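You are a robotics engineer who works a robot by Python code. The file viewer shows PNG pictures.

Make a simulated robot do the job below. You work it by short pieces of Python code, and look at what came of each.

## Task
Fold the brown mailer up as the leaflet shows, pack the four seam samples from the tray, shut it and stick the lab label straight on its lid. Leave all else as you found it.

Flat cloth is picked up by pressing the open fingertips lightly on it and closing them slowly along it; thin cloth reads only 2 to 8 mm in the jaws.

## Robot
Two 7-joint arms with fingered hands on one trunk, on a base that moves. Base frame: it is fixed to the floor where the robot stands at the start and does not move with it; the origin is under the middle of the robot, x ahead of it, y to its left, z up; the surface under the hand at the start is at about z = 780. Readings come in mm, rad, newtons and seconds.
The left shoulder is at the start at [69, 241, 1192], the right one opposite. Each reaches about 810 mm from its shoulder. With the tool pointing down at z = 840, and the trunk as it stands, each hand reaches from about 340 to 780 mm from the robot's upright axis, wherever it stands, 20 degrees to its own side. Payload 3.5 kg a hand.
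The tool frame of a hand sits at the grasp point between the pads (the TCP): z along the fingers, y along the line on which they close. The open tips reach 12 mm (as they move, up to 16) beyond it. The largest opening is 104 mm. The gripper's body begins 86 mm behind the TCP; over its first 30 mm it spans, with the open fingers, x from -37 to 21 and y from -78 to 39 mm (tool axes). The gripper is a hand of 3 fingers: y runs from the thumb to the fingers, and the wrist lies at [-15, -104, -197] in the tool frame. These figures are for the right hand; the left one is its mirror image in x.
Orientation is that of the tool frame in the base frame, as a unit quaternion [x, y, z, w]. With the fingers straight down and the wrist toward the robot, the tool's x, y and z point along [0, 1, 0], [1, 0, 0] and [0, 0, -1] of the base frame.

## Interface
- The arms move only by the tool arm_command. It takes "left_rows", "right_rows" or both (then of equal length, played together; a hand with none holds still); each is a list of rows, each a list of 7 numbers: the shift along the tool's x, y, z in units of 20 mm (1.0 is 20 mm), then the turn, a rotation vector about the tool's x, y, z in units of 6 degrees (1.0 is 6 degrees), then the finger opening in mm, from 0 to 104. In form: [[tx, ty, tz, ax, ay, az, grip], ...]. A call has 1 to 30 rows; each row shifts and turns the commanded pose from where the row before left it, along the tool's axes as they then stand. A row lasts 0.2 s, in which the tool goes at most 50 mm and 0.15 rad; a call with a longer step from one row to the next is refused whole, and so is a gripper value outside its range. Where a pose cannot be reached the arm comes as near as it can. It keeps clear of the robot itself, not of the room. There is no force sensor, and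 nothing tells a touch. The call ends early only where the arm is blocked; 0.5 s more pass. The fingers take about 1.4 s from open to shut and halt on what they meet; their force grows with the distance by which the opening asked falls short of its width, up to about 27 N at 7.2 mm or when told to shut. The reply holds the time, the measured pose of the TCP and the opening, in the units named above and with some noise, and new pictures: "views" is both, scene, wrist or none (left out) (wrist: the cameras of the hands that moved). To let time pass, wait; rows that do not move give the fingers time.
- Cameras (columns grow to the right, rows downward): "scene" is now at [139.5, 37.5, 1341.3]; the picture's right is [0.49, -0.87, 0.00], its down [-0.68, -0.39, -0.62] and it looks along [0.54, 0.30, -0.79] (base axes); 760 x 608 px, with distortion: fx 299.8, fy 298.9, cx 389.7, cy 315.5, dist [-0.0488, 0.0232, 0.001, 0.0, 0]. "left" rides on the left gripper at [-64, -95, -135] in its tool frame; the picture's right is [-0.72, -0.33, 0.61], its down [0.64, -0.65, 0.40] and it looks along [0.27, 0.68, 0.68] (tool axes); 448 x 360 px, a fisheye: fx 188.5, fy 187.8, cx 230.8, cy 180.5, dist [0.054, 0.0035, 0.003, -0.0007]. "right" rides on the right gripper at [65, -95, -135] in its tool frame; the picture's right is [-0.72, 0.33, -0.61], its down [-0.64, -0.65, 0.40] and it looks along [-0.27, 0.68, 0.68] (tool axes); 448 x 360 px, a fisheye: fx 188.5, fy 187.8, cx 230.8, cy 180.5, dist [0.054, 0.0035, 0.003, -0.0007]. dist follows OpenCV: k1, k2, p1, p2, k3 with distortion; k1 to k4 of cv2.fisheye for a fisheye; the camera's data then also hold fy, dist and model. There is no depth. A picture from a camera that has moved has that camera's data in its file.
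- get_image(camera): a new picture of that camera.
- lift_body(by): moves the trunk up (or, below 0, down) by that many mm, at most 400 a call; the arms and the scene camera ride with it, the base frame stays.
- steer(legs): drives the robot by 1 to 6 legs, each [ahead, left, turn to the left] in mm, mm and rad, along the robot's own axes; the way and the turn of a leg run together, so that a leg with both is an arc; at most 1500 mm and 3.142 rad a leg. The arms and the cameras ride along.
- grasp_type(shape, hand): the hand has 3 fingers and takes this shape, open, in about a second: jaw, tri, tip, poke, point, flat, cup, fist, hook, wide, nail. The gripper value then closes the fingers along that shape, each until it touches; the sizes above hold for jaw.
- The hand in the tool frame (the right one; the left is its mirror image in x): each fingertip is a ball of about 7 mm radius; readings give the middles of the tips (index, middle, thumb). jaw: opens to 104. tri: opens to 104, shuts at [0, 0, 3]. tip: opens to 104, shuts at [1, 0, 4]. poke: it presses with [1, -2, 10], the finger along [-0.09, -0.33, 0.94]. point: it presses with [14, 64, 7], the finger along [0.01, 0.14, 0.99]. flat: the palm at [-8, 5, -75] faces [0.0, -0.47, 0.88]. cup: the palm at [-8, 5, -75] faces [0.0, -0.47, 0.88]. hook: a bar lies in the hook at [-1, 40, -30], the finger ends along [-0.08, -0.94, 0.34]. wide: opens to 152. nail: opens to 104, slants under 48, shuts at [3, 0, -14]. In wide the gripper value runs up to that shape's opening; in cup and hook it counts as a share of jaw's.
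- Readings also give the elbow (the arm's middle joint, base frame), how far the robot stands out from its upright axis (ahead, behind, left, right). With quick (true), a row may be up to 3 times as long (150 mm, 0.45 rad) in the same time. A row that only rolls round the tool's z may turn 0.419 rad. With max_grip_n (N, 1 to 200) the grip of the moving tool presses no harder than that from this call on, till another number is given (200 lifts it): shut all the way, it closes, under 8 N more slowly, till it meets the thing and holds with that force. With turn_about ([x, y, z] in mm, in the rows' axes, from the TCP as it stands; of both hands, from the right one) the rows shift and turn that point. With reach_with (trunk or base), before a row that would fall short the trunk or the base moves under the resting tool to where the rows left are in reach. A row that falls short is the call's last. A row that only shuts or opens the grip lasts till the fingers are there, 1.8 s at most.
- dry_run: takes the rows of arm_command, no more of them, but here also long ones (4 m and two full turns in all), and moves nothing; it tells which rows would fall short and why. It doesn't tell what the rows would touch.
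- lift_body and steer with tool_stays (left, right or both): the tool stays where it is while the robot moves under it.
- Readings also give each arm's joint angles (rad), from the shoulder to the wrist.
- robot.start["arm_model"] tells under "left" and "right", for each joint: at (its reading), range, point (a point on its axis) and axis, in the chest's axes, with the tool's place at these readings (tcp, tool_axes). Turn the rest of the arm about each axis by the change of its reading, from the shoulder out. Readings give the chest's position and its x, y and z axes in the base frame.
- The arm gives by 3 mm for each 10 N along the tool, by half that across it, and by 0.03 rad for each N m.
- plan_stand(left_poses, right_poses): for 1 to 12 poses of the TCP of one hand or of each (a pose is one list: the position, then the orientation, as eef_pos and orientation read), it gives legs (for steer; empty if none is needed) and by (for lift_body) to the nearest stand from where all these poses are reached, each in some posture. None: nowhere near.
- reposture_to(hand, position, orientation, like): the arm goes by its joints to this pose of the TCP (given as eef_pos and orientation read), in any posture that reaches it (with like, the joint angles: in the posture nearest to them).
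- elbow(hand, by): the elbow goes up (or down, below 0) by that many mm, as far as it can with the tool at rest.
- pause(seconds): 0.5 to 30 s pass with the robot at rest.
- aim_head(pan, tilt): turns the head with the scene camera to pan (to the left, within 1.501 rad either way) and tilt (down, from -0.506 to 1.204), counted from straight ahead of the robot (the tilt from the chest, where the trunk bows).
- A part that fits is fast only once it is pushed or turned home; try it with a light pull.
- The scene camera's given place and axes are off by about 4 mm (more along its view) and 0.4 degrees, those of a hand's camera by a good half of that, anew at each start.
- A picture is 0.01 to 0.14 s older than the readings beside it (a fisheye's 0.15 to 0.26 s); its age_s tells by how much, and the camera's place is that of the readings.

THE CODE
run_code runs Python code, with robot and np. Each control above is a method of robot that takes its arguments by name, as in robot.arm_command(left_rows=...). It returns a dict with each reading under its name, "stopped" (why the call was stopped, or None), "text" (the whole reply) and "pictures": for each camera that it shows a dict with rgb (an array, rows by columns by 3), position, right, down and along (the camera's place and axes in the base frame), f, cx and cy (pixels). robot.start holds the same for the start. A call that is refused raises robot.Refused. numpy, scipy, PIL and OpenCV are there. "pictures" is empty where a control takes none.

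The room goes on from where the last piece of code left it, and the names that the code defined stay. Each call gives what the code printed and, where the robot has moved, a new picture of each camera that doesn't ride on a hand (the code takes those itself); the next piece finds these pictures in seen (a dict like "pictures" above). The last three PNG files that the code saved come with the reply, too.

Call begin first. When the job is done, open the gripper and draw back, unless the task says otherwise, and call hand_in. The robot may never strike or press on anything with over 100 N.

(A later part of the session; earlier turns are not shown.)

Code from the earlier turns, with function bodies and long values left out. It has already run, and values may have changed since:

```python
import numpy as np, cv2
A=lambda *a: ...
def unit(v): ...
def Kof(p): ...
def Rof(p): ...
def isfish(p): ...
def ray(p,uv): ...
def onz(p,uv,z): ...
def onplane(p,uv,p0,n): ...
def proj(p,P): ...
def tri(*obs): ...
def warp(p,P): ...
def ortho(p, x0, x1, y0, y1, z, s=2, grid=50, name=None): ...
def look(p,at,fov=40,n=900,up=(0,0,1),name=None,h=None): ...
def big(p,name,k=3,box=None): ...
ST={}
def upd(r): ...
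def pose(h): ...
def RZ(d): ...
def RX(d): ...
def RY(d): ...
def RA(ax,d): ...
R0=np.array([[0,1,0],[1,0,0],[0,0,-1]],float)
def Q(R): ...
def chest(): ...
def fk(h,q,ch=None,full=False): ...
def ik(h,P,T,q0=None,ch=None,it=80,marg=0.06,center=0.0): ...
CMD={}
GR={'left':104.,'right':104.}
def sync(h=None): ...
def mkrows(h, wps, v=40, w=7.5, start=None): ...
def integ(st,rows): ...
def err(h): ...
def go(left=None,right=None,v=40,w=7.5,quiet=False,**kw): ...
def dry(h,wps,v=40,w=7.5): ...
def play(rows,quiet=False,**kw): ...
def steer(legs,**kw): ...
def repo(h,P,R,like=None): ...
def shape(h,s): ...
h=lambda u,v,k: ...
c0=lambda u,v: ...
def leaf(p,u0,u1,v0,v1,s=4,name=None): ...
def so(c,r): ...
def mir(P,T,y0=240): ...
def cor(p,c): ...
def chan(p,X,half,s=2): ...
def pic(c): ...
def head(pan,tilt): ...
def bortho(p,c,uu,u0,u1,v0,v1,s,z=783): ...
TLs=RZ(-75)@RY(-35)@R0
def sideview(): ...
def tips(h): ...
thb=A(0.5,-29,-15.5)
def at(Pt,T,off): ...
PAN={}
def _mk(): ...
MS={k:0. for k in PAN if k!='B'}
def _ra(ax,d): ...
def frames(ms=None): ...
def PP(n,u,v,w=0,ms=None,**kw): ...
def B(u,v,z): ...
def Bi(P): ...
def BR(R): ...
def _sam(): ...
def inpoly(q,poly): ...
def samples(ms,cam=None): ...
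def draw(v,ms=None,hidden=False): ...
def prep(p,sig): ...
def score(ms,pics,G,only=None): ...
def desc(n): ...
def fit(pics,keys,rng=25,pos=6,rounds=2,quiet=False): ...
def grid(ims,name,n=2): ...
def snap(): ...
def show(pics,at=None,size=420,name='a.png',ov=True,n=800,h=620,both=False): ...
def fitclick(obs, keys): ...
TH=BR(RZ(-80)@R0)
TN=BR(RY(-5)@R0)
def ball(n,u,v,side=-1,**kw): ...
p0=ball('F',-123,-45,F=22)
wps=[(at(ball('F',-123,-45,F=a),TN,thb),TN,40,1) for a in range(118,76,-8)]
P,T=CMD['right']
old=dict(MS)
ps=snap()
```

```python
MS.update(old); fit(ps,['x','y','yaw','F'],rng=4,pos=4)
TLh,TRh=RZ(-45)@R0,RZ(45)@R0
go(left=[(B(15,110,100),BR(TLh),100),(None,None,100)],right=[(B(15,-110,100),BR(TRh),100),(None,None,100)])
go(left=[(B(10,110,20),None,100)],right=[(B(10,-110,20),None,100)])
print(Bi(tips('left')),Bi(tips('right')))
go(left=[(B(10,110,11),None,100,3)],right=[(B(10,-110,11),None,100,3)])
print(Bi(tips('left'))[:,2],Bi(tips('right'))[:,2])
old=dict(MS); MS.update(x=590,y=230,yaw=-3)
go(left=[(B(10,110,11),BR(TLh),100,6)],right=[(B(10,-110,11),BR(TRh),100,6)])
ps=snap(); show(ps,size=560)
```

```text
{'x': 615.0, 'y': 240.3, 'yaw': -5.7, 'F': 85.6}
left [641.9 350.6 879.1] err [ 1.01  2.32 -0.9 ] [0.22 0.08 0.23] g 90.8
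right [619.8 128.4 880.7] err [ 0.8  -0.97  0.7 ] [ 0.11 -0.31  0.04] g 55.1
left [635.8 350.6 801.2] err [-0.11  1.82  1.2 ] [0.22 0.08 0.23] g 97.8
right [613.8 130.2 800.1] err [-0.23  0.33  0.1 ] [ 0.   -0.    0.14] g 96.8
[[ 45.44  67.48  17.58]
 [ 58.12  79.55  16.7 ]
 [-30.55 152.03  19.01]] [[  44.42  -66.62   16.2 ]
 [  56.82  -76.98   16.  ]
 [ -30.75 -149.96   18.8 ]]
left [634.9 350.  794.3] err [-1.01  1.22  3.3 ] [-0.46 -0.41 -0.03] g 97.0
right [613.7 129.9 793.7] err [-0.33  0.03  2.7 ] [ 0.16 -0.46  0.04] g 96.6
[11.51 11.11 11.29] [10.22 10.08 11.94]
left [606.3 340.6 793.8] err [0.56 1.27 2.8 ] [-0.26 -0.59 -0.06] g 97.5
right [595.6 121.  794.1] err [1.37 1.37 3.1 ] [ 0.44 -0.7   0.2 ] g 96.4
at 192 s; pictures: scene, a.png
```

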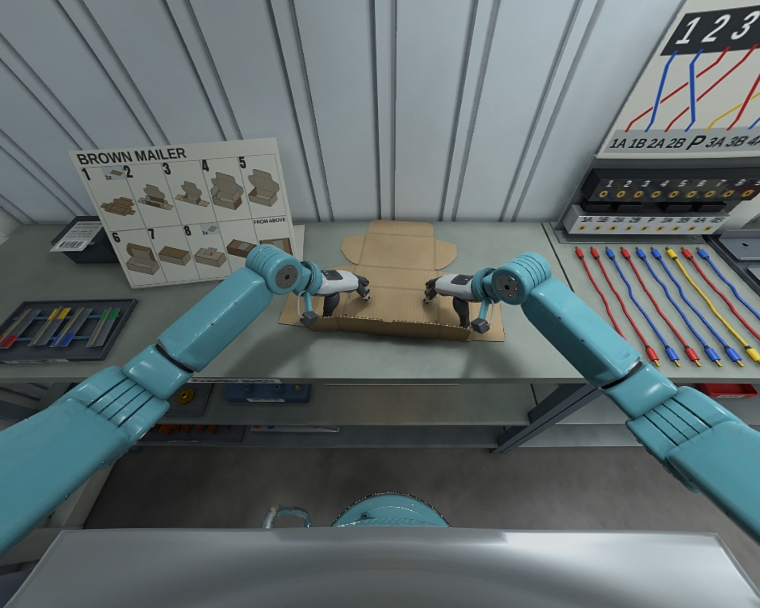

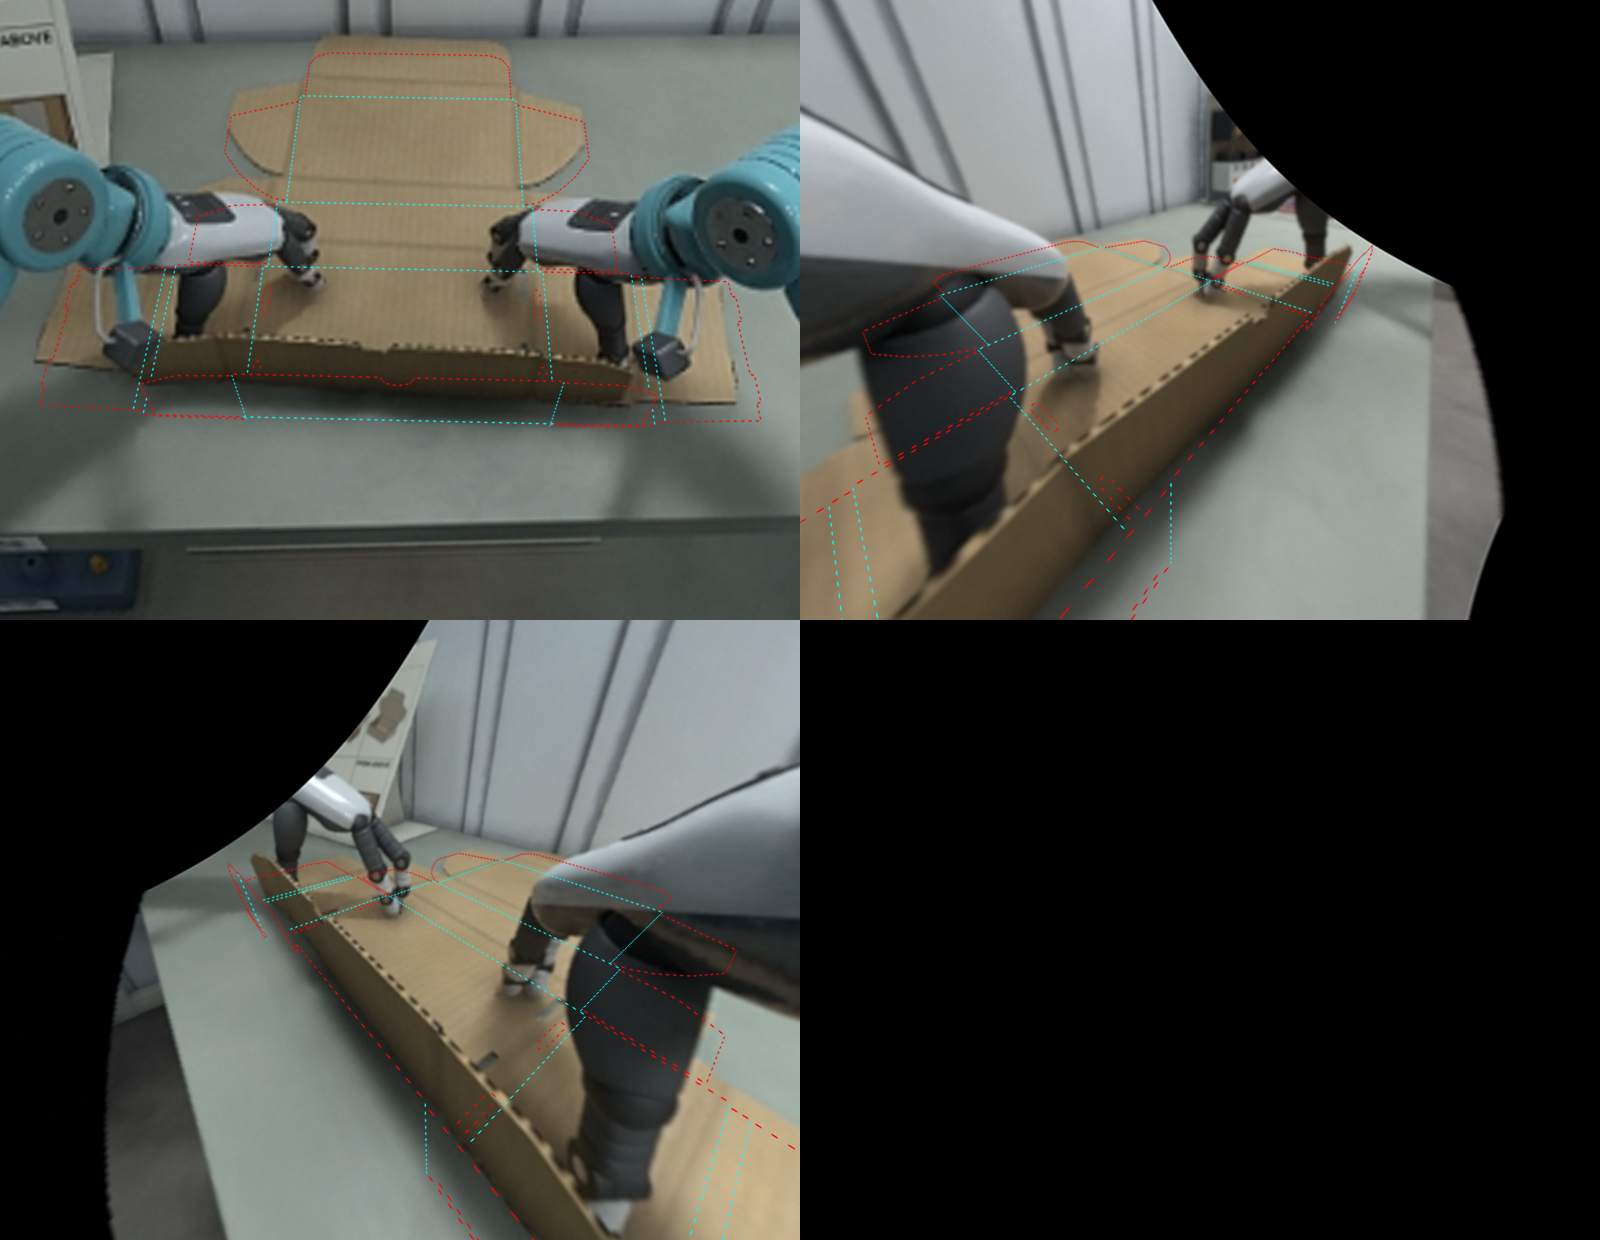

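```python
MS.update(old)
for hh in['left','right']: pass
go(left=[(CMD['left'][0]+A(5,0,8),None),(CMD['left'][0]+A(10,0,110),None)],right=[(CMD['right'][0]+A(5,0,8),None),(CMD['right'][0]+A(10,0,110),None)])
ps=snap(); fit(ps,['x','y','yaw','F','FL','FR'],rng=8,pos=4)
go(left=([620,300,920],TLs,10),right=([520,150,900],R0,100))
ims=[]
def sideview(ax=0):
    robot.pause(seconds=0.5); p=pic('left'); P,T=pose('right')
    Y,Z=np.meshgrid(np.arange(-170,140,1/2.),np.arange(-220,40,1/2.))
    im=warp(p,P+Y[...,None]*T[:,1-ax]+Z[...,None]*T[:,2])
    for y in range(-160,140,20):
        for z in range(-200,40,20): cv2.drawMarker(im,((y+170)*2,(z+220)*2),(255,0,0) if (y or z) else (0,255,0),cv2.MARKER_CROSS,5,1)
    return im
SS=['flat','point','jaw']
for s in SS:
    shape('right',s); ims.append(sideview())
go(left=([640,330,920],TLs,10),right=([520,120,900],RZ(90)@R0,100))
ims2=[]
for s in SS:
    shape('right',s); ims2.append(sideview(1))
grid(ims+ims2,'a.png',3)
```

```text
left [612.6 340.  901.1] err [-3.14  0.67  0.1 ] [ 0.07  0.15 -0.06] g 100.3
right [603.  120.5 901.7] err [-1.23  0.87  0.7 ] [ 0.01 -0.26  0.2 ] g 97.0
{'x': 613.9, 'y': 239.7, 'yaw': -5.3, 'F': 83.8, 'FL': -0.8, 'FR': 0.7}
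left [619.  301.3 921. ] err [-1.   1.3  1. ] [0.12 0.13 0.26] g 15.0
right [520.9 149.9 902.2] err [ 0.9 -0.1  2.2] [ 0.24  0.08 -0.16] g 97.0
right flat 0.0 [[11.3, 91.5, -18.7], [-11.1, 102.2, -15.9], [48.5, 52.1, -44.3]]
right point 0.0 [[14.2, 67.9, -1.9], [-10.6, -8.9, -51.1], [19.8, 33.2, -26.4]]
right jaw 94.8 [[6.4, 57.4, 3.3], [-11.3, 50.3, 5.3], [0.6, -57.1, 3.5]]
left [638.7 330.9 921.4] err [-1.3  0.9  1.4] [-0.14  0.17  0.13] g 7.7
right [519.4 120.  898.6] err [-0.6 -0.  -1.4] [ 0.11  0.   -0.11] g 99.0
right flat 0.1 [[10.6, 94.4, -20.5], [-10.7, 104.6, -16.7], [49.0, 50.5, -43.9]]
right point 0.0 [[14.3, 63.6, -1.0], [-10.0, -8.4, -52.0], [25.0, 39.5, -23.8]]
right jaw 93.2 [[6.5, 57.9, 2.9], [-11.3, 51.6, 5.2], [0.7, -56.0, 3.5]]
at 207 s; pictures: scene, a.png
```

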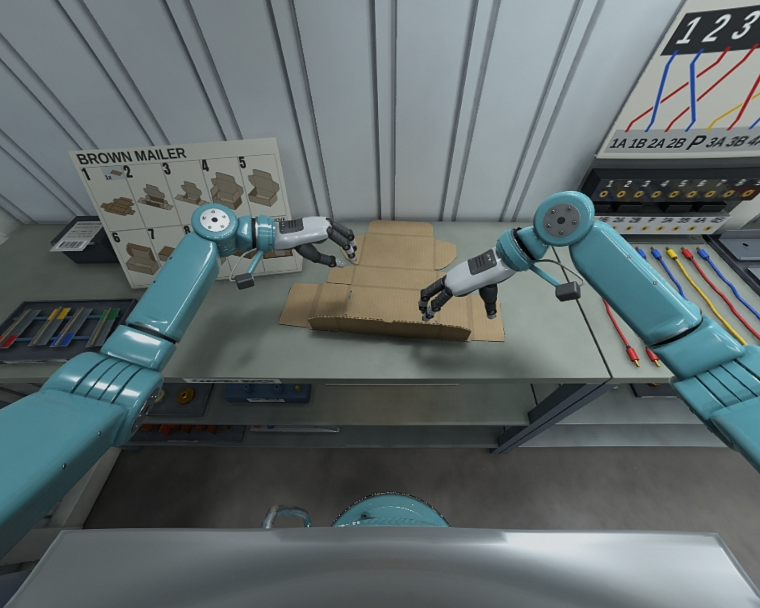

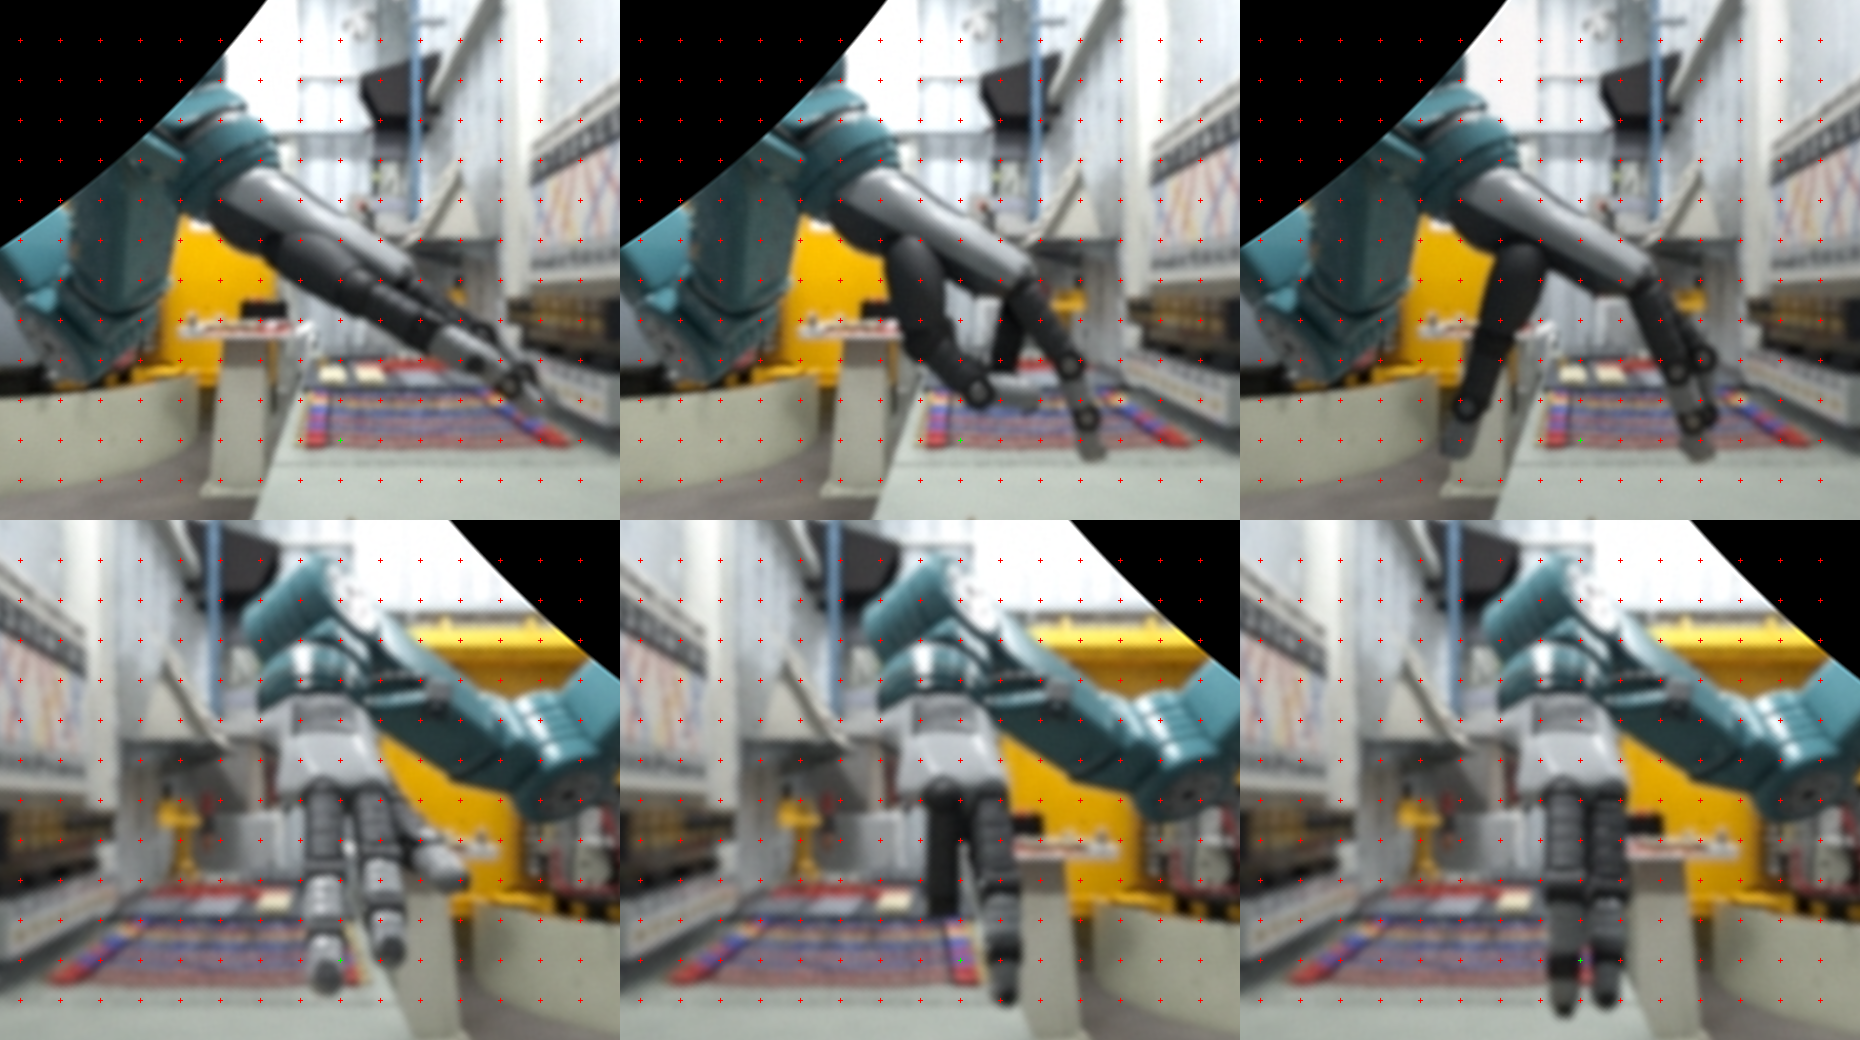

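```python
lib5=r'''
SH={'left':'jaw','right':'jaw'}
def shape(h,s):
    r=upd(robot.grasp_type(shape=s,hand=h)); SH[h]=s; GR[h]=104.; print(h,s,ST[h+'_grip_width'],ST[h+'_fingertips']); return r
def _ch(pts,rs,name,out):
    for a,b,ra,rb in zip(pts[:-1],pts[1:],rs[:-1],rs[1:]):
        n=max(2,int(np.linalg.norm(A(b)-A(a))/(0.6*min(ra,rb))))
        for t in np.linspace(0,1,n): out.append((A(a)*(1-t)+A(b)*t,ra*(1-t)+rb*t,name))
_J={104:([(7,46,-35),(6,56,-11),(6,58,3)],[(-11,62,-42),(-11,64,-14),(-11,59,4)],[(0,-43,-52),(0,-57,-17),(0,-60,2)]),
    50:([(7,46,-36),(6,39,-10),(6,31,4)],[(-11,52,-40),(-11,44,-13),(-11,32,3)],[(0,-42,-52),(0,-44,-17),(0,-32,3)]),
    0:([(7,19,-35),(6,10,-9),(6,6,4)],[(-11,32,-33),(-11,17,-10),(-11,6,3)],[(0,-27,-52),(0,-14,-17),(0,-7,3)])}
_HC={}
def hand(h,s,g):
    key=(h,s,int(g))
    if key in _HC: return _HC[key]
    curl=[(-10,30,-33),(-10,2,-33),(-9,-4,-48)]
    if s in('jaw','tip','tri'):
        a,b=(0,50) if g<50 else (50,104); t=(g-a)/(b-a); I,Mi,Th=A(_J[a])*(1-t)+A(_J[b])*t
        if s=='tip': Mi=curl; I=I-A(4,0,0)
    elif s=='nail':
        d=(40-g)/2; I=[(4,55-d*.6,-42),(3,43-d,-20),(2,25-d,-14)]; Mi=curl; Th=[(0,-47+d*.4,-55),(0,-51+d,-21),(0,-27+d,-15)]
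    elif s=='point': I=[(12,55,-37),(14,63,-11),(14,65,0)]; Mi=[(-10,20,-35),(-10,-4,-36),(-10,-8,-52)]; Th=[(8,-18,-52),(15,9,-25),(21,35,-26)]
    elif s=='poke': I=[(5,15,-35),(3,6,-11),(2,3,4)]; Mi=[(-10,32,-33),(-10,5,-28),(-10,-2,-43)]; Th=[(0,-42,-55),(6,-22,-27),(10,1,-38)]
    elif s=='flat': I=[(11,62,-48),(11,82,-30),(11,93,-20)]; Mi=[(-11,69,-52),(-11,90,-31),(-11,103,-17)]; Th=[(28,5,-72),(41,34,-55),(49,51,-44)]
    o=[]
    _ch([(10,28,-80)]+list(I[:2]),[9.5,8.5,7.5],'index',o); _ch(list(I[1:]),[7.5,7.3],'itip',o)
    _ch([(-11,28,-82)]+list(Mi[:2]),[9.5,8.5,7.5],'middle',o); _ch(list(Mi[1:]),[7.5,7.3],'mtip',o)
    _ch([(2,-25,-92)]+list(Th[:2]),[14,10,8],'thumb',o); _ch(list(Th[1:]),[8,7.3],'ttip',o)
    _ch([(-14,-45,-120),(-15,25,-86)],[17,11],'palm',o); _ch([(6,-45,-120),(12,25,-86)],[17,11],'palm',o)
    _ch([(-15,-64,-152),(-15,-85,-175),(-15,-104,-197)],[34,38,52],'wrist',o)
    _ch([(15,-75,-165),(60,-100,-155)],[12,14],'cam',o); o.append((A(67,-100,-142),24,'cam'))
    C=np.array([x[0] for x in o]); 
    if h=='left': C=C*A(-1,1,1)
    _HC[key]=(C,np.array([x[1] for x in o]),np.array([x[2] for x in o])); return _HC[key]
def spheres(h,P,T,s=None,g=None,q=None):
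    C,r,n=hand(h,s or SH[h],GR[h] if g is None else g); C=C@T.T+P
    if q is not None:
        pts=fk(h,q,None,True)[2]; o=[]; _ch([pts[5],pts[4],pts[3]],[50,48,62],'forearm',o)
        C=np.vstack([C,[x[0] for x in o]]); r=np.r_[r,[x[1] for x in o]]; n=np.r_[n,[x[2] for x in o]]
    return C,r,n
def polyd(q,poly):
    a=poly[None,:,:2]; d=np.roll(poly,-1,0)[None,:,:2]-a; w=q[:,None,:2]-a
    t=np.clip((w*d).sum(-1)/(d*d).sum(-1),0,1); e=np.linalg.norm(w-t[...,None]*d,axis=-1).min(1)
    e[inpoly(q,poly)]=0; return np.hypot(e,q[:,2])
_LB=A(686,883,785); _ex=unit(A(740,466,785)-_LB); _ey=unit(A(834,901,1052)-_LB); _LR=np.stack([_ex,_ey,np.cross(_ex,_ey)],1)
def clear(sp,ms=None,lim=6):
    C,r,n=sp; out={}
    def put(k,d):
        for part in set(n[d<lim]): out[str(part)+'-'+k]=round(float(d[n==part].min()),1)
    for k,(R,o) in frames(ms).items(): put(k,polyd((C-o)@R,PAN[k]['poly'])-r-1.5)
    put('table',np.hypot(np.maximum(448-C[:,0],0),np.maximum(C[:,2]-780,0))-r)
    put('leaflet',polyd((C-_LB)@_LR,A([[0,0,0],[421,0,0],[421,310,0],[0,310,0]]))-r-8)
    put('wall',945-C[:,0]-r)
    return out
def between(a,b):
    d=np.linalg.norm(a[0][:,None]-b[0][None],axis=-1)-a[1][:,None]-b[1][None]; i,j=np.unravel_index(d.argmin(),d.shape); return round(float(d[i,j]),1),str(a[2][i]),str(b[2][j])
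def cur(h): return spheres(h,*pose(h),q=ST[h+'_joint angles'])
def check(h,wps,mss=None,s=None,lim=5,other=None,q=None):
    q=A(ST[h+'_joint angles'] if q is None else q); g=GR[h]; T=CMD[h][1]
    for i,wp in enumerate(wps):
        T=wp[1] if wp[1] is not None else T
        if len(wp)>2 and wp[2] is not None: g=wp[2]
        q,e1,e2=ik(h,A(wp[0]),T,q); sp=spheres(h,A(wp[0]),T,s,g,q)
        ms={**MS,**mss[i]} if mss else MS
        print(i,'IK!%.0f/%.0f'%(e1,e2) if e1>1.5 or e2>1 else '',clear(sp,ms,lim),between(sp,other if other is not None else cur('left' if h=='right' else 'right')))
    return q
def tips(h):
    P,T=pose(h); return P+A(ST[h+'_fingertips'])@T.T
def at(Pt,T,off): return A(Pt)-T@A(off)
def ball(n,u,v,side=-1,**kw): return PP(n,u,v,side*8.8,**kw)
'''
open('lib5.py','w').write(lib5); exec(lib5)
go(right=([560,-60,920],RZ(45)@R0,100))
TP=BR(RY(-5)@R0)
Pp=PP('F',-108,45)
wps=[(Pp+A(-5,0,90),TP,40),(Pp,TP,40)]
check('left',wps)
go(left=wps[:1]); go(left=wps[1:]); go(left=(None,None,0),max_grip_n=15)
print(Bi(tips('left')))
```

```text
right [561.2 -60.  918.5] err [ 1.2 -0.  -1.5] [ 0.15  0.06 -0.18] g 99.1
0  {} (271.2, 'cam', 'cam')
1  {} (270.6, 'cam', 'index')
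left [541.7 293.1 911.4] err [-0.21  1.91 -1.06] [0.07 0.13 0.16] g 37.1
left [547.5 291.8 822.1] err [ 0.59  0.61 -0.36] [0.09 0.29 0.  ] g 37.5
left [547.8 291.8 822.1] err [ 0.89  0.61 -0.36] [0.09 0.29 0.  ] g 0.0
[[-65.87  40.3   39.17]
 [-66.06  56.5   38.98]
 [-79.68  45.6   38.75]]
at 214 s; pictures: scene
```

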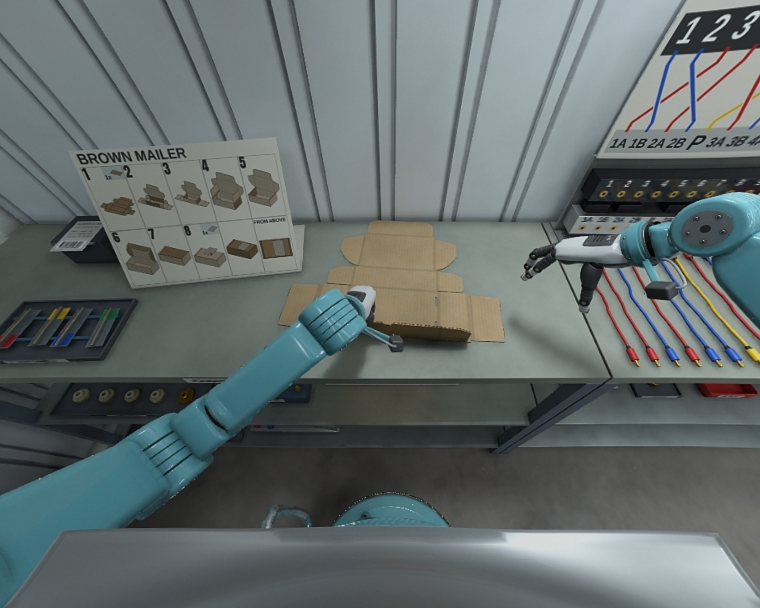

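```python
P,T=CMD['left']; loc=Bi(P); Tl=RZ(-MS['yaw'])@T
MS.update(x=562,y=218,yaw=0)
go(left=[(P+A(0,0,2),T,0),(B(*loc)+A(0,0,2),BR(Tl),0,10)])
ps=snap(); fit(ps,['x','y','yaw','F'],rng=8,pos=10); show(ps,size=560)
```

```text
left [489.7 264.3 825.3] err [-0.84  1.3   0.84] [-0.07  0.22 -0.25] g 0.0
{'x': 561.6, 'y': 224.7, 'yaw': 2.0, 'F': 81.7}
at 217 s; pictures: scene, a.png
```

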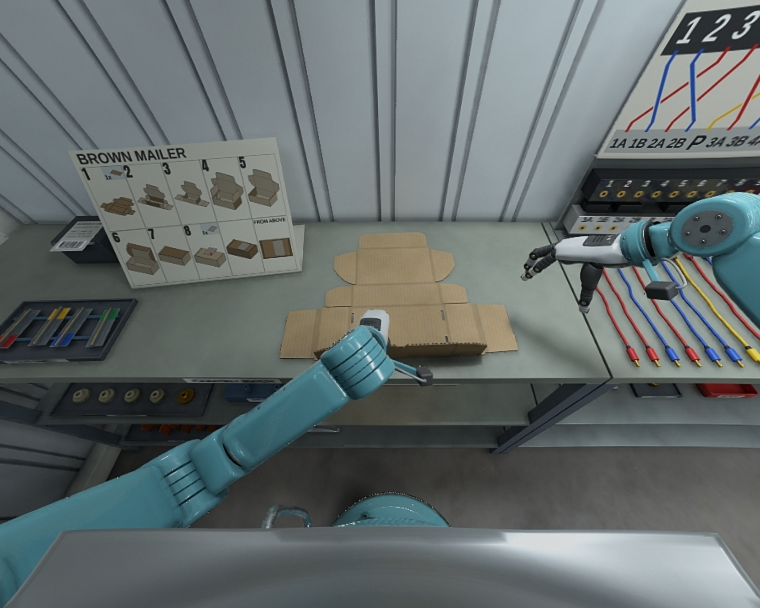

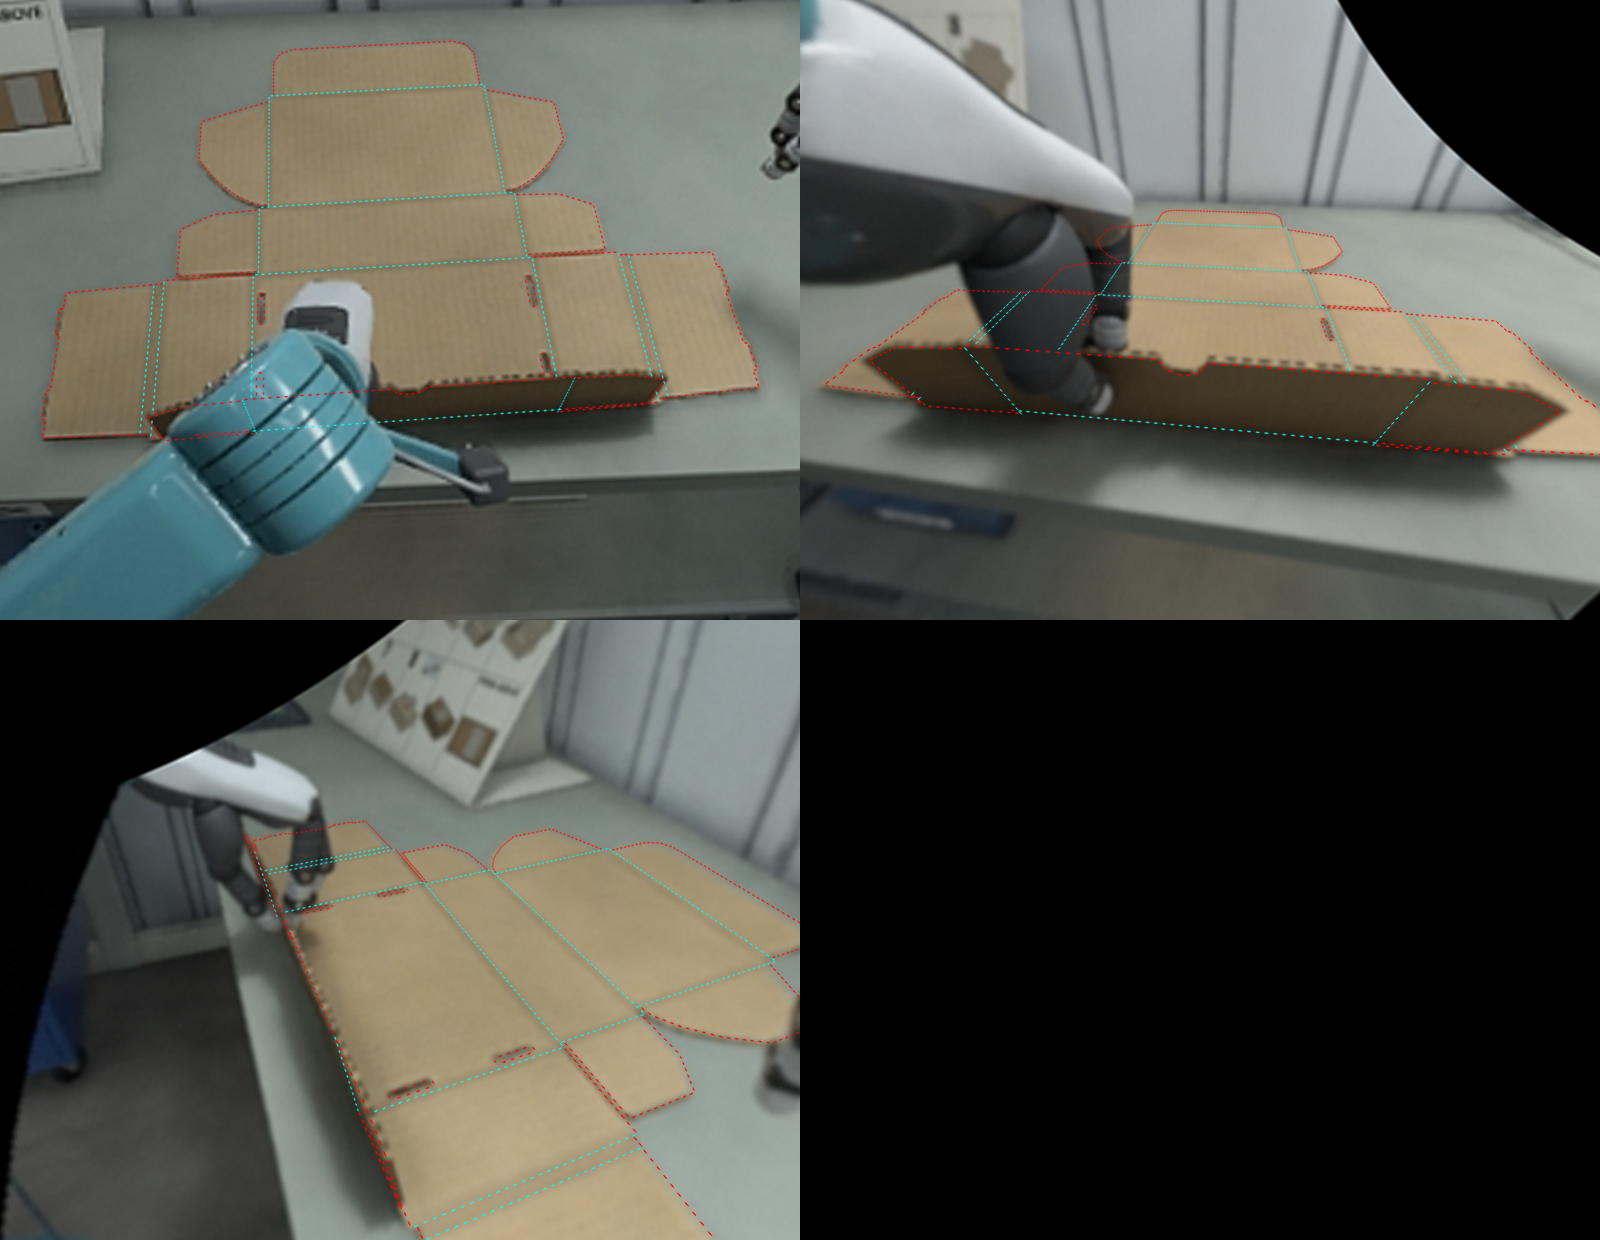

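```python
shape('right','flat')
MT=A(-11,103,-17)
TF=BR(RZ(80)@RY(-14)@R0)
wps=[(at(B(205,-185,70),TF,MT),TF,104),(at(B(205,-180,14),TF,MT),TF,104)]
print(check('right',wps,lim=25))
print(dry('right',wps))
```

```text
right flat 0.1 [[10.8, 92.7, -19.6], [-10.6, 102.9, -16.5], [47.1, 51.9, -44.6]]
0 IK!80/7 {} (222.3, 'forearm', 'cam')
1 IK!97/7 {'mtip-WR': 18.2, 'itip-table': 7.2, 'mtip-table': 6.7, 'ttip-table': 20.3, 'middle-table': 16.9, 'index-table': 14.0} (203.5, 'forearm', 'cam')
[ 1.24  0.27 -0.6   0.09  1.58 -1.3  -1.97]
right hand would fall short: row 4, 5, 6, 7, 8 (row 4: the arm is stretched; short by 5.0 mm and 0.017 rad; the last pose is in reach with the trunk moved by -200.0 mm; with reach_with the robot looks for a place from which the rows are in reach)
right fingertips at the last pose, as now bent (base frame): [[749.0, 44.0, 794.0], [772.0, 52.0, 792.0], [707.0, 4.0, 808.0]]
at 218 s; pictures: scene
```

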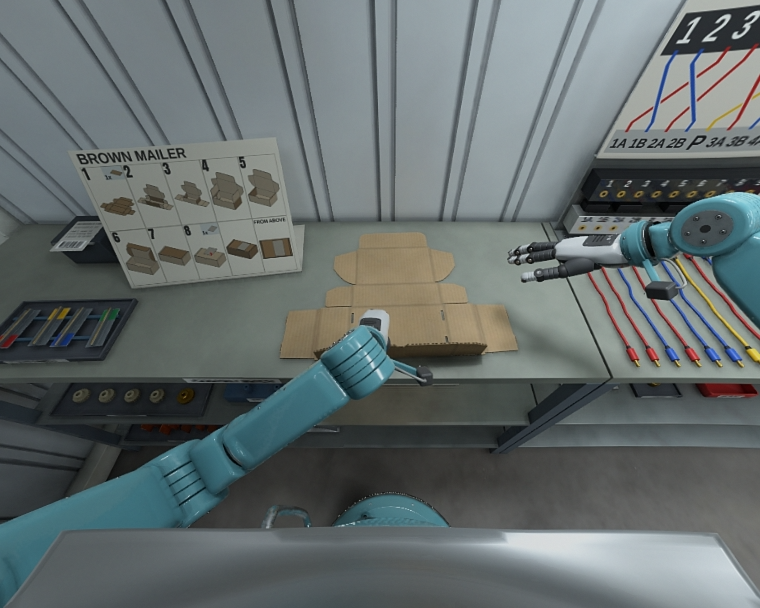

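```python
p=ps[0]
for z in [0,150,300,450]: print(z,onz(p,[(390,492),(335,522),(447,522),(290,508)],z).round(0).tolist())
print(ST['chest position'],ST['robot x, y, heading'])
c,C=chest()
for dx,dz in [(60,0),(100,0),(130,0),(60,-80),(100,-80),(130,-80),(100,-150)]:
    print(dx,dz,[ik('right',w[0],w[1],None,(c+A(dx,0,dz),C))[1:] for w in wps],ik('left',*pose('left'),None,(c+A(dx,0,dz),C)))
```

```text
0 [[306.0, 244.0, 0.0], [207.0, 449.0, 0.0], [208.0, 32.0, 0.0], [251.0, 625.0, 0.0]]
150 [[295.0, 243.0, 150.0], [207.0, 425.0, 150.0], [208.0, 55.0, 150.0], [246.0, 582.0, 150.0]]
300 [[284.0, 243.0, 300.0], [207.0, 402.0, 300.0], [208.0, 79.0, 300.0], [241.0, 539.0, 300.0]]
450 [[273.0, 243.0, 450.0], [207.0, 379.0, 450.0], [207.0, 102.0, 450.0], [236.0, 496.0, 450.0]]
[106.6, 243.5, 1196.6] [60.0, 242.2, -0.004]
60 0 [(np.float64(34.66305924206165), np.float64(4.655895105521752)), (np.float64(48.44903939644393), np.float64(6.46644821731095))] (array([ 0.36,  0.19, -1.05,  2.15, -0.35, -1.71,  0.97]), np.float64(0.04260763855542964), np.float64(0.011690473986129114))
100 0 [(np.float64(17.017047665374417), np.float64(3.1081667769086354)), (np.float64(27.564579358521534), np.float64(2.0135275588262735))] (array([ 0.29,  0.21, -1.13,  2.23, -0.44, -1.76,  1.  ]), np.float64(0.001437219342376005), np.float64(0.0004709372350909475))
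130 0 [(np.float64(0.05160747167950811), np.float64(0.013084094728119963)), (np.float64(6.0739193175582615), np.float64(0.9665269338894341))] (array([ 0.23,  0.22, -1.2 ,  2.28, -0.52, -1.8 ,  1.02]), np.float64(0.01019423030526179), np.float64(0.001747994950006065))
60 -80 [(np.float64(18.5857965644429), np.float64(2.685999969553357)), (np.float64(28.192788197353863), np.float64(3.7543813774072503))] (array([ 0.38,  0.02, -0.93,  2.3 , -0.4 , -1.95,  0.72]), np.float64(0.03123670373915572), np.float64(0.015422895740402133))
100 -80 [(np.float64(0.035819938476387425), np.float64(0.009879665498665651)), (np.float64(1.255321236778608), np.float64(0.4015990599583318))] (array([ 0.2 , -0.04, -0.97,  2.39, -0.6 , -1.93,  0.61]), np.float64(0.0010685754438607845), np.float64(0.00013635963544707507))
130 -80 [(np.float64(0.007723782203973679), np.float64(0.0022550933280461546)), (np.float64(0.09661745534783044), np.float64(0.017042618666345915))] (array([ 0.12, -0.04, -1.05,  2.44, -0.7 , -1.94,  0.61]), np.float64(0.0008398492313061129), np.float64(7.61534104619855e-05))
100 -150 [(np.float64(0.020915662698326922), np.float64(0.005573365441751956)), (np.float64(0.1014224592487157), np.float64(0.020203490890836732))] (array([ 0.12, -0.34, -0.91,  2.45, -0.85, -1.95,  0.23]), np.float64(6.33324281006147), np.float64(1.8053134904272787))
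at 218 s; pictures: none, as the robot has not moved
```

```python
cl=CMD['left']
steer([[110,-10,0]],tool_stays='both')
print(pose('left')[0],cl[0],ST['left_joint angles'],ST['right_joint angles'])
head(0,1.0)
TF=BR(RZ(65)@RY(-12)@R0)
wps=[(at(B(205,-185,70),TF,MT),TF,104),(at(B(205,-180,14),TF,MT),TF,104)]
print(check('right',wps,lim=25))
print(dry('right',wps))
```

```text
steer None [133.6, 239.0, 0.002]
[488.8 267.6 826. ] [490.54 263.   824.46] [0.333, 0.227, -1.075, 2.204, -0.367, -1.735, 0.988] [0.374, 1.194, -0.3, 2.112, 1.349, -1.079, -0.192]
0  {} (270.3, 'forearm', 'cam')
1  {'itip-WR': 20.9, 'mtip-WR': 18.2, 'itip-table': 7.6, 'mtip-table': 6.7, 'ttip-table': 22.3, 'middle-table': 17.5, 'index-table': 14.8} (240.7, 'forearm', 'cam')
[ 0.98  0.43 -0.53  0.52  1.6  -1.19 -1.62]
every row is in reach
right fingertips at the last pose, as now bent (base frame): [[749.0, 50.0, 795.0], [774.0, 54.0, 797.0], [705.0, 24.0, 814.0]]
at 221 s; pictures: scene
```

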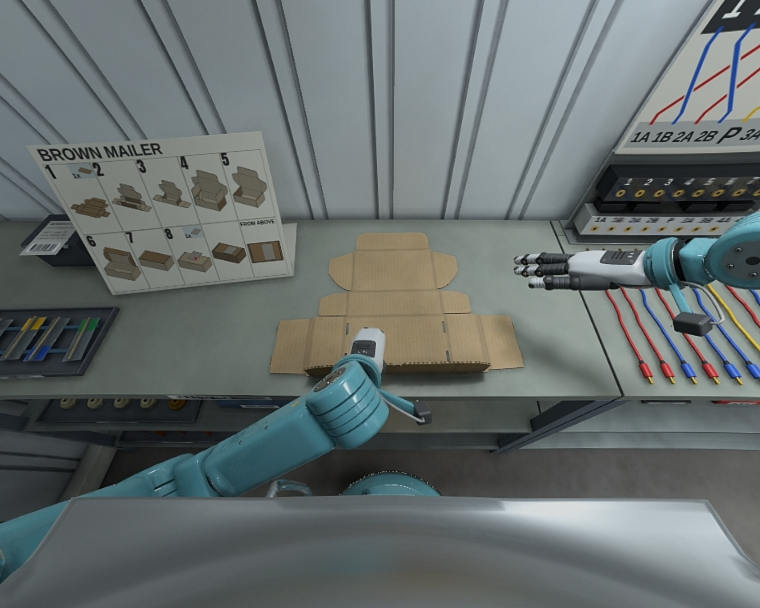

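```python
go(right=wps)
ps=snap(); fit(ps,['x','y','yaw','F'],rng=6,pos=6)
P0L,T0L=CMD['left']; piv=B(-68,0,1)
def tiltwp(a,dz=0):
    R=BR(RY(-a))@RZ(-MS['yaw']); return (piv+R@(P0L-piv)+A(0,0,dz),R@T0L,0)
print(dry('left',[tiltwp(a) for a in (10,20,30)]))
go(left=[tiltwp(a)+(2,) for a in (5,10,15,20)])
ps=snap(); show(ps,size=560,ov=False,at=B(100,0,20))
```

```text
right [726.9 -32.4 756.4] err [2.25 0.82 0.44] [ 0.05 -0.03  0.04] g 0.1
{'x': 559.4, 'y': 224.0, 'yaw': 1.1, 'F': 84.3}
left hand would fall short: row 2, 3, 4, 5, 6 (row 2: the arm would meet the robot's body; short by 4.0 mm and 0.087 rad; the last pose is in reach with the trunk moved by 50.0 mm; with reach_with the robot looks for a place from which the rows are in reach)
left fingertips at the last pose, as now bent (base frame): [[472.0, 263.0, 817.0], [472.0, 276.0, 818.0], [462.0, 267.0, 811.0]]
left [487.3 266.5 826.4] err [13.78 -0.81  3.73] [-0.58 16.83 -0.22] g 0.0
at 226 s; pictures: scene, a.png
```

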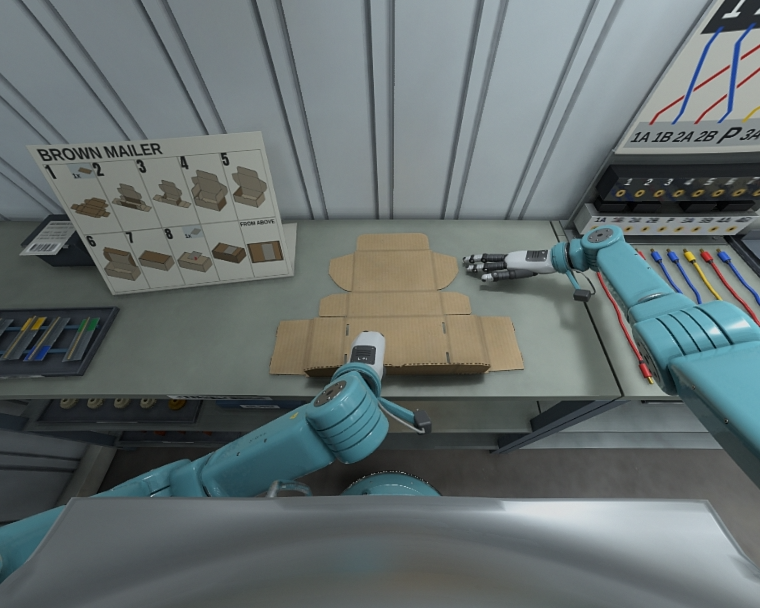

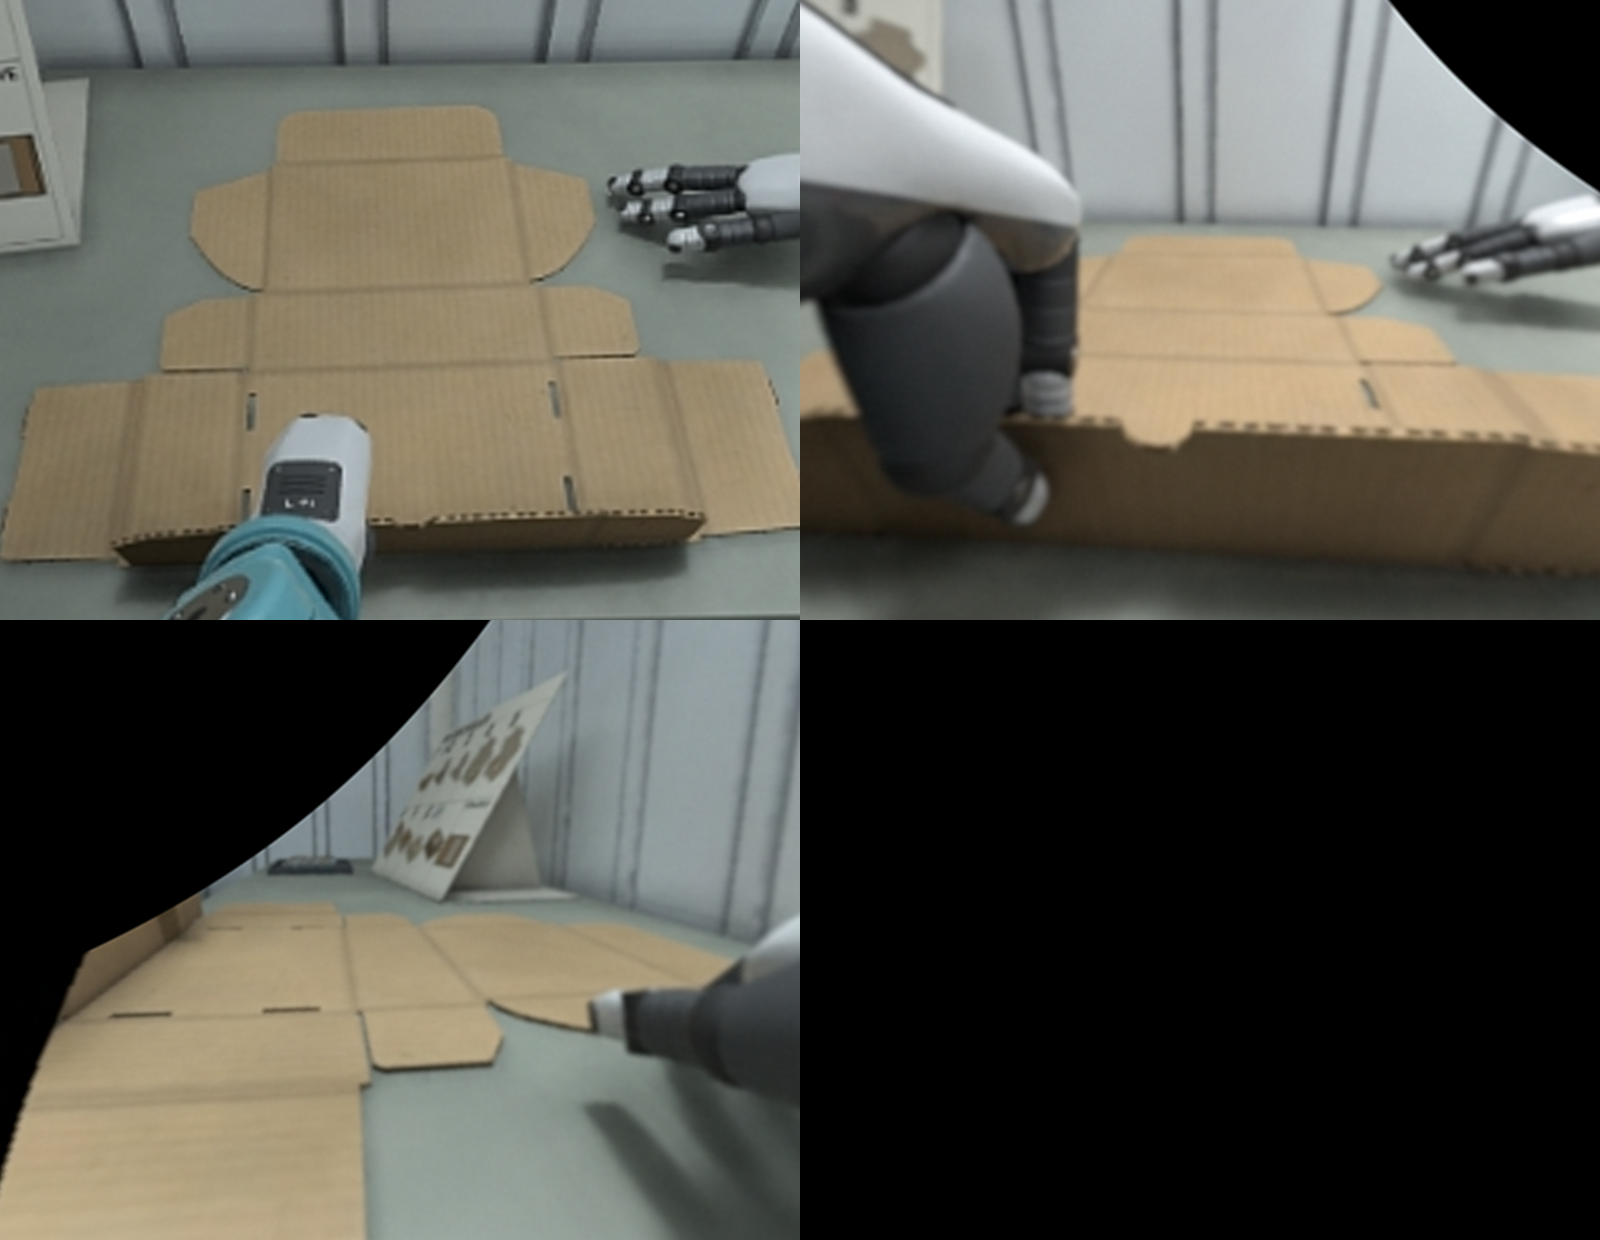

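```python
lib6=r'''
def play(rows,quiet=False,**kw):
    n=max(len(r) for r in rows.values())
    for h in rows:
        rows[h]=rows[h]+[[0,0,0,0,0,0,rows[h][-1][6]]]*(n-len(rows[h]))
    for i in range(0,n,30):
        r=upd(robot.arm_command(**{h+'_rows':rows[h][i:i+30] for h in rows},**kw)); ST['text']=r['text']
        for h in rows:
            CMD[h]=integ(CMD[h],rows[h][i:i+30]); GR[h]=rows[h][i:i+30][-1][6]
        extra=[l for l in r['text'].split('\n') if not l.startswith(('time','left_','right_','left joints','right joints','trunk travel','robot x','stands out','chest','head pan'))]
        if extra: print('NOTE',extra)
        bad=any(np.linalg.norm(err(h)[0])>14 or np.linalg.norm(err(h)[1])>4 for h in rows)
        if r['stopped'] or bad or any('short' in l or 'row ' in l for l in extra):
            print('STOPPED',r['stopped'])
            for h in rows: print(h,pose(h)[0],'err',*err(h),A(ST[h+'_joint angles'])); sync(h)
            raise RuntimeError('stopped')
    if not quiet:
        for h in rows: print(h,Bi(pose(h)[0]),'err',*err(h),'g',ST[h+'_grip_width'])
    return r
def elbow(h,by):
    r=upd(robot.elbow(hand=h,by=by)); print(h,'elbow',ST[h+'_elbow'],A(ST[h+'_joint angles']),r['stopped'])
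def godry(h,wps,**kw):
    t=dry(h,wps)
    if 'every row' not in t: print(t); raise RuntimeError('dry')
    return go(**{h:wps},**kw)
'''
open('lib6.py','w').write(lib6); exec(lib6)
sync('left'); print(ST['left_elbow'])
elbow('left',90)
print(dry('left',[tiltwp(a) for a in (10,20,30)]))
```

```text
[265.9, 526.4, 900.6]
left elbow [409.4, 554.6, 990.9] [ 0.94  0.36 -1.68  2.21 -0.02 -1.85  1.67] None
left hand would fall short: row 1, 2, 3, 4, 5 (row 1: the arm would meet the robot's body; short by 6.0 mm and 0.122 rad; the last pose is in reach with the trunk moved by 50.0 mm; with reach_with the robot looks for a place from which the rows are in reach)
left fingertips at the last pose, as now bent (base frame): [[471.0, 264.0, 816.0], [471.0, 277.0, 818.0], [461.0, 268.0, 810.0]]
at 227 s; pictures: scene
```

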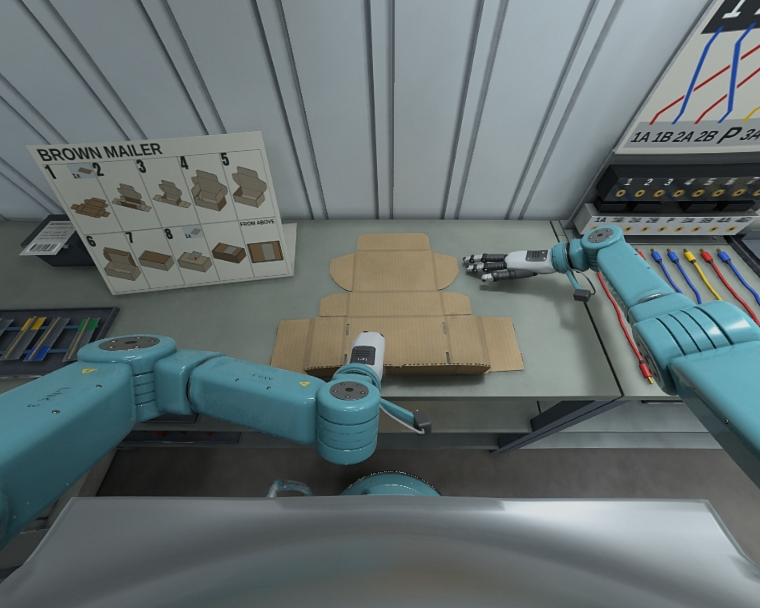

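```python
def liftwp(hh):
    a=np.degrees(np.arcsin(hh/394)); R=BR(RY(a))@RZ(-MS['yaw']); pv=B(327,0,0)
    return (pv+R@(P0L-pv),R@T0L,0)
wps=[liftwp(x)+(2,) for x in (0,30,60,90,120)]
godry('left',wps)
ps=snap(); MS['pitch']=17; MS['z']=100; MS['x']+=14
fit(ps,['z','x','y','pitch','roll','yaw','K','D','T','SL','SR','F'],rng=12,pos=14)
show(ps,size=560,at=B(100,0,50))
```

```text
left [-38.73  43.89 163.7 ] err [-1.76 -1.01 -0.97] [-0.06  0.21  0.  ] g 0.0
{'z': 96.5, 'x': 570.8, 'y': 224.3, 'pitch': 19.6, 'roll': 1.6, 'yaw': 0.7, 'K': 1.0, 'D': 2.0, 'T': 2.2, 'SL': -1.1, 'SR': 2.2, 'F': 86.0}
at 230 s; pictures: scene, a.png
```

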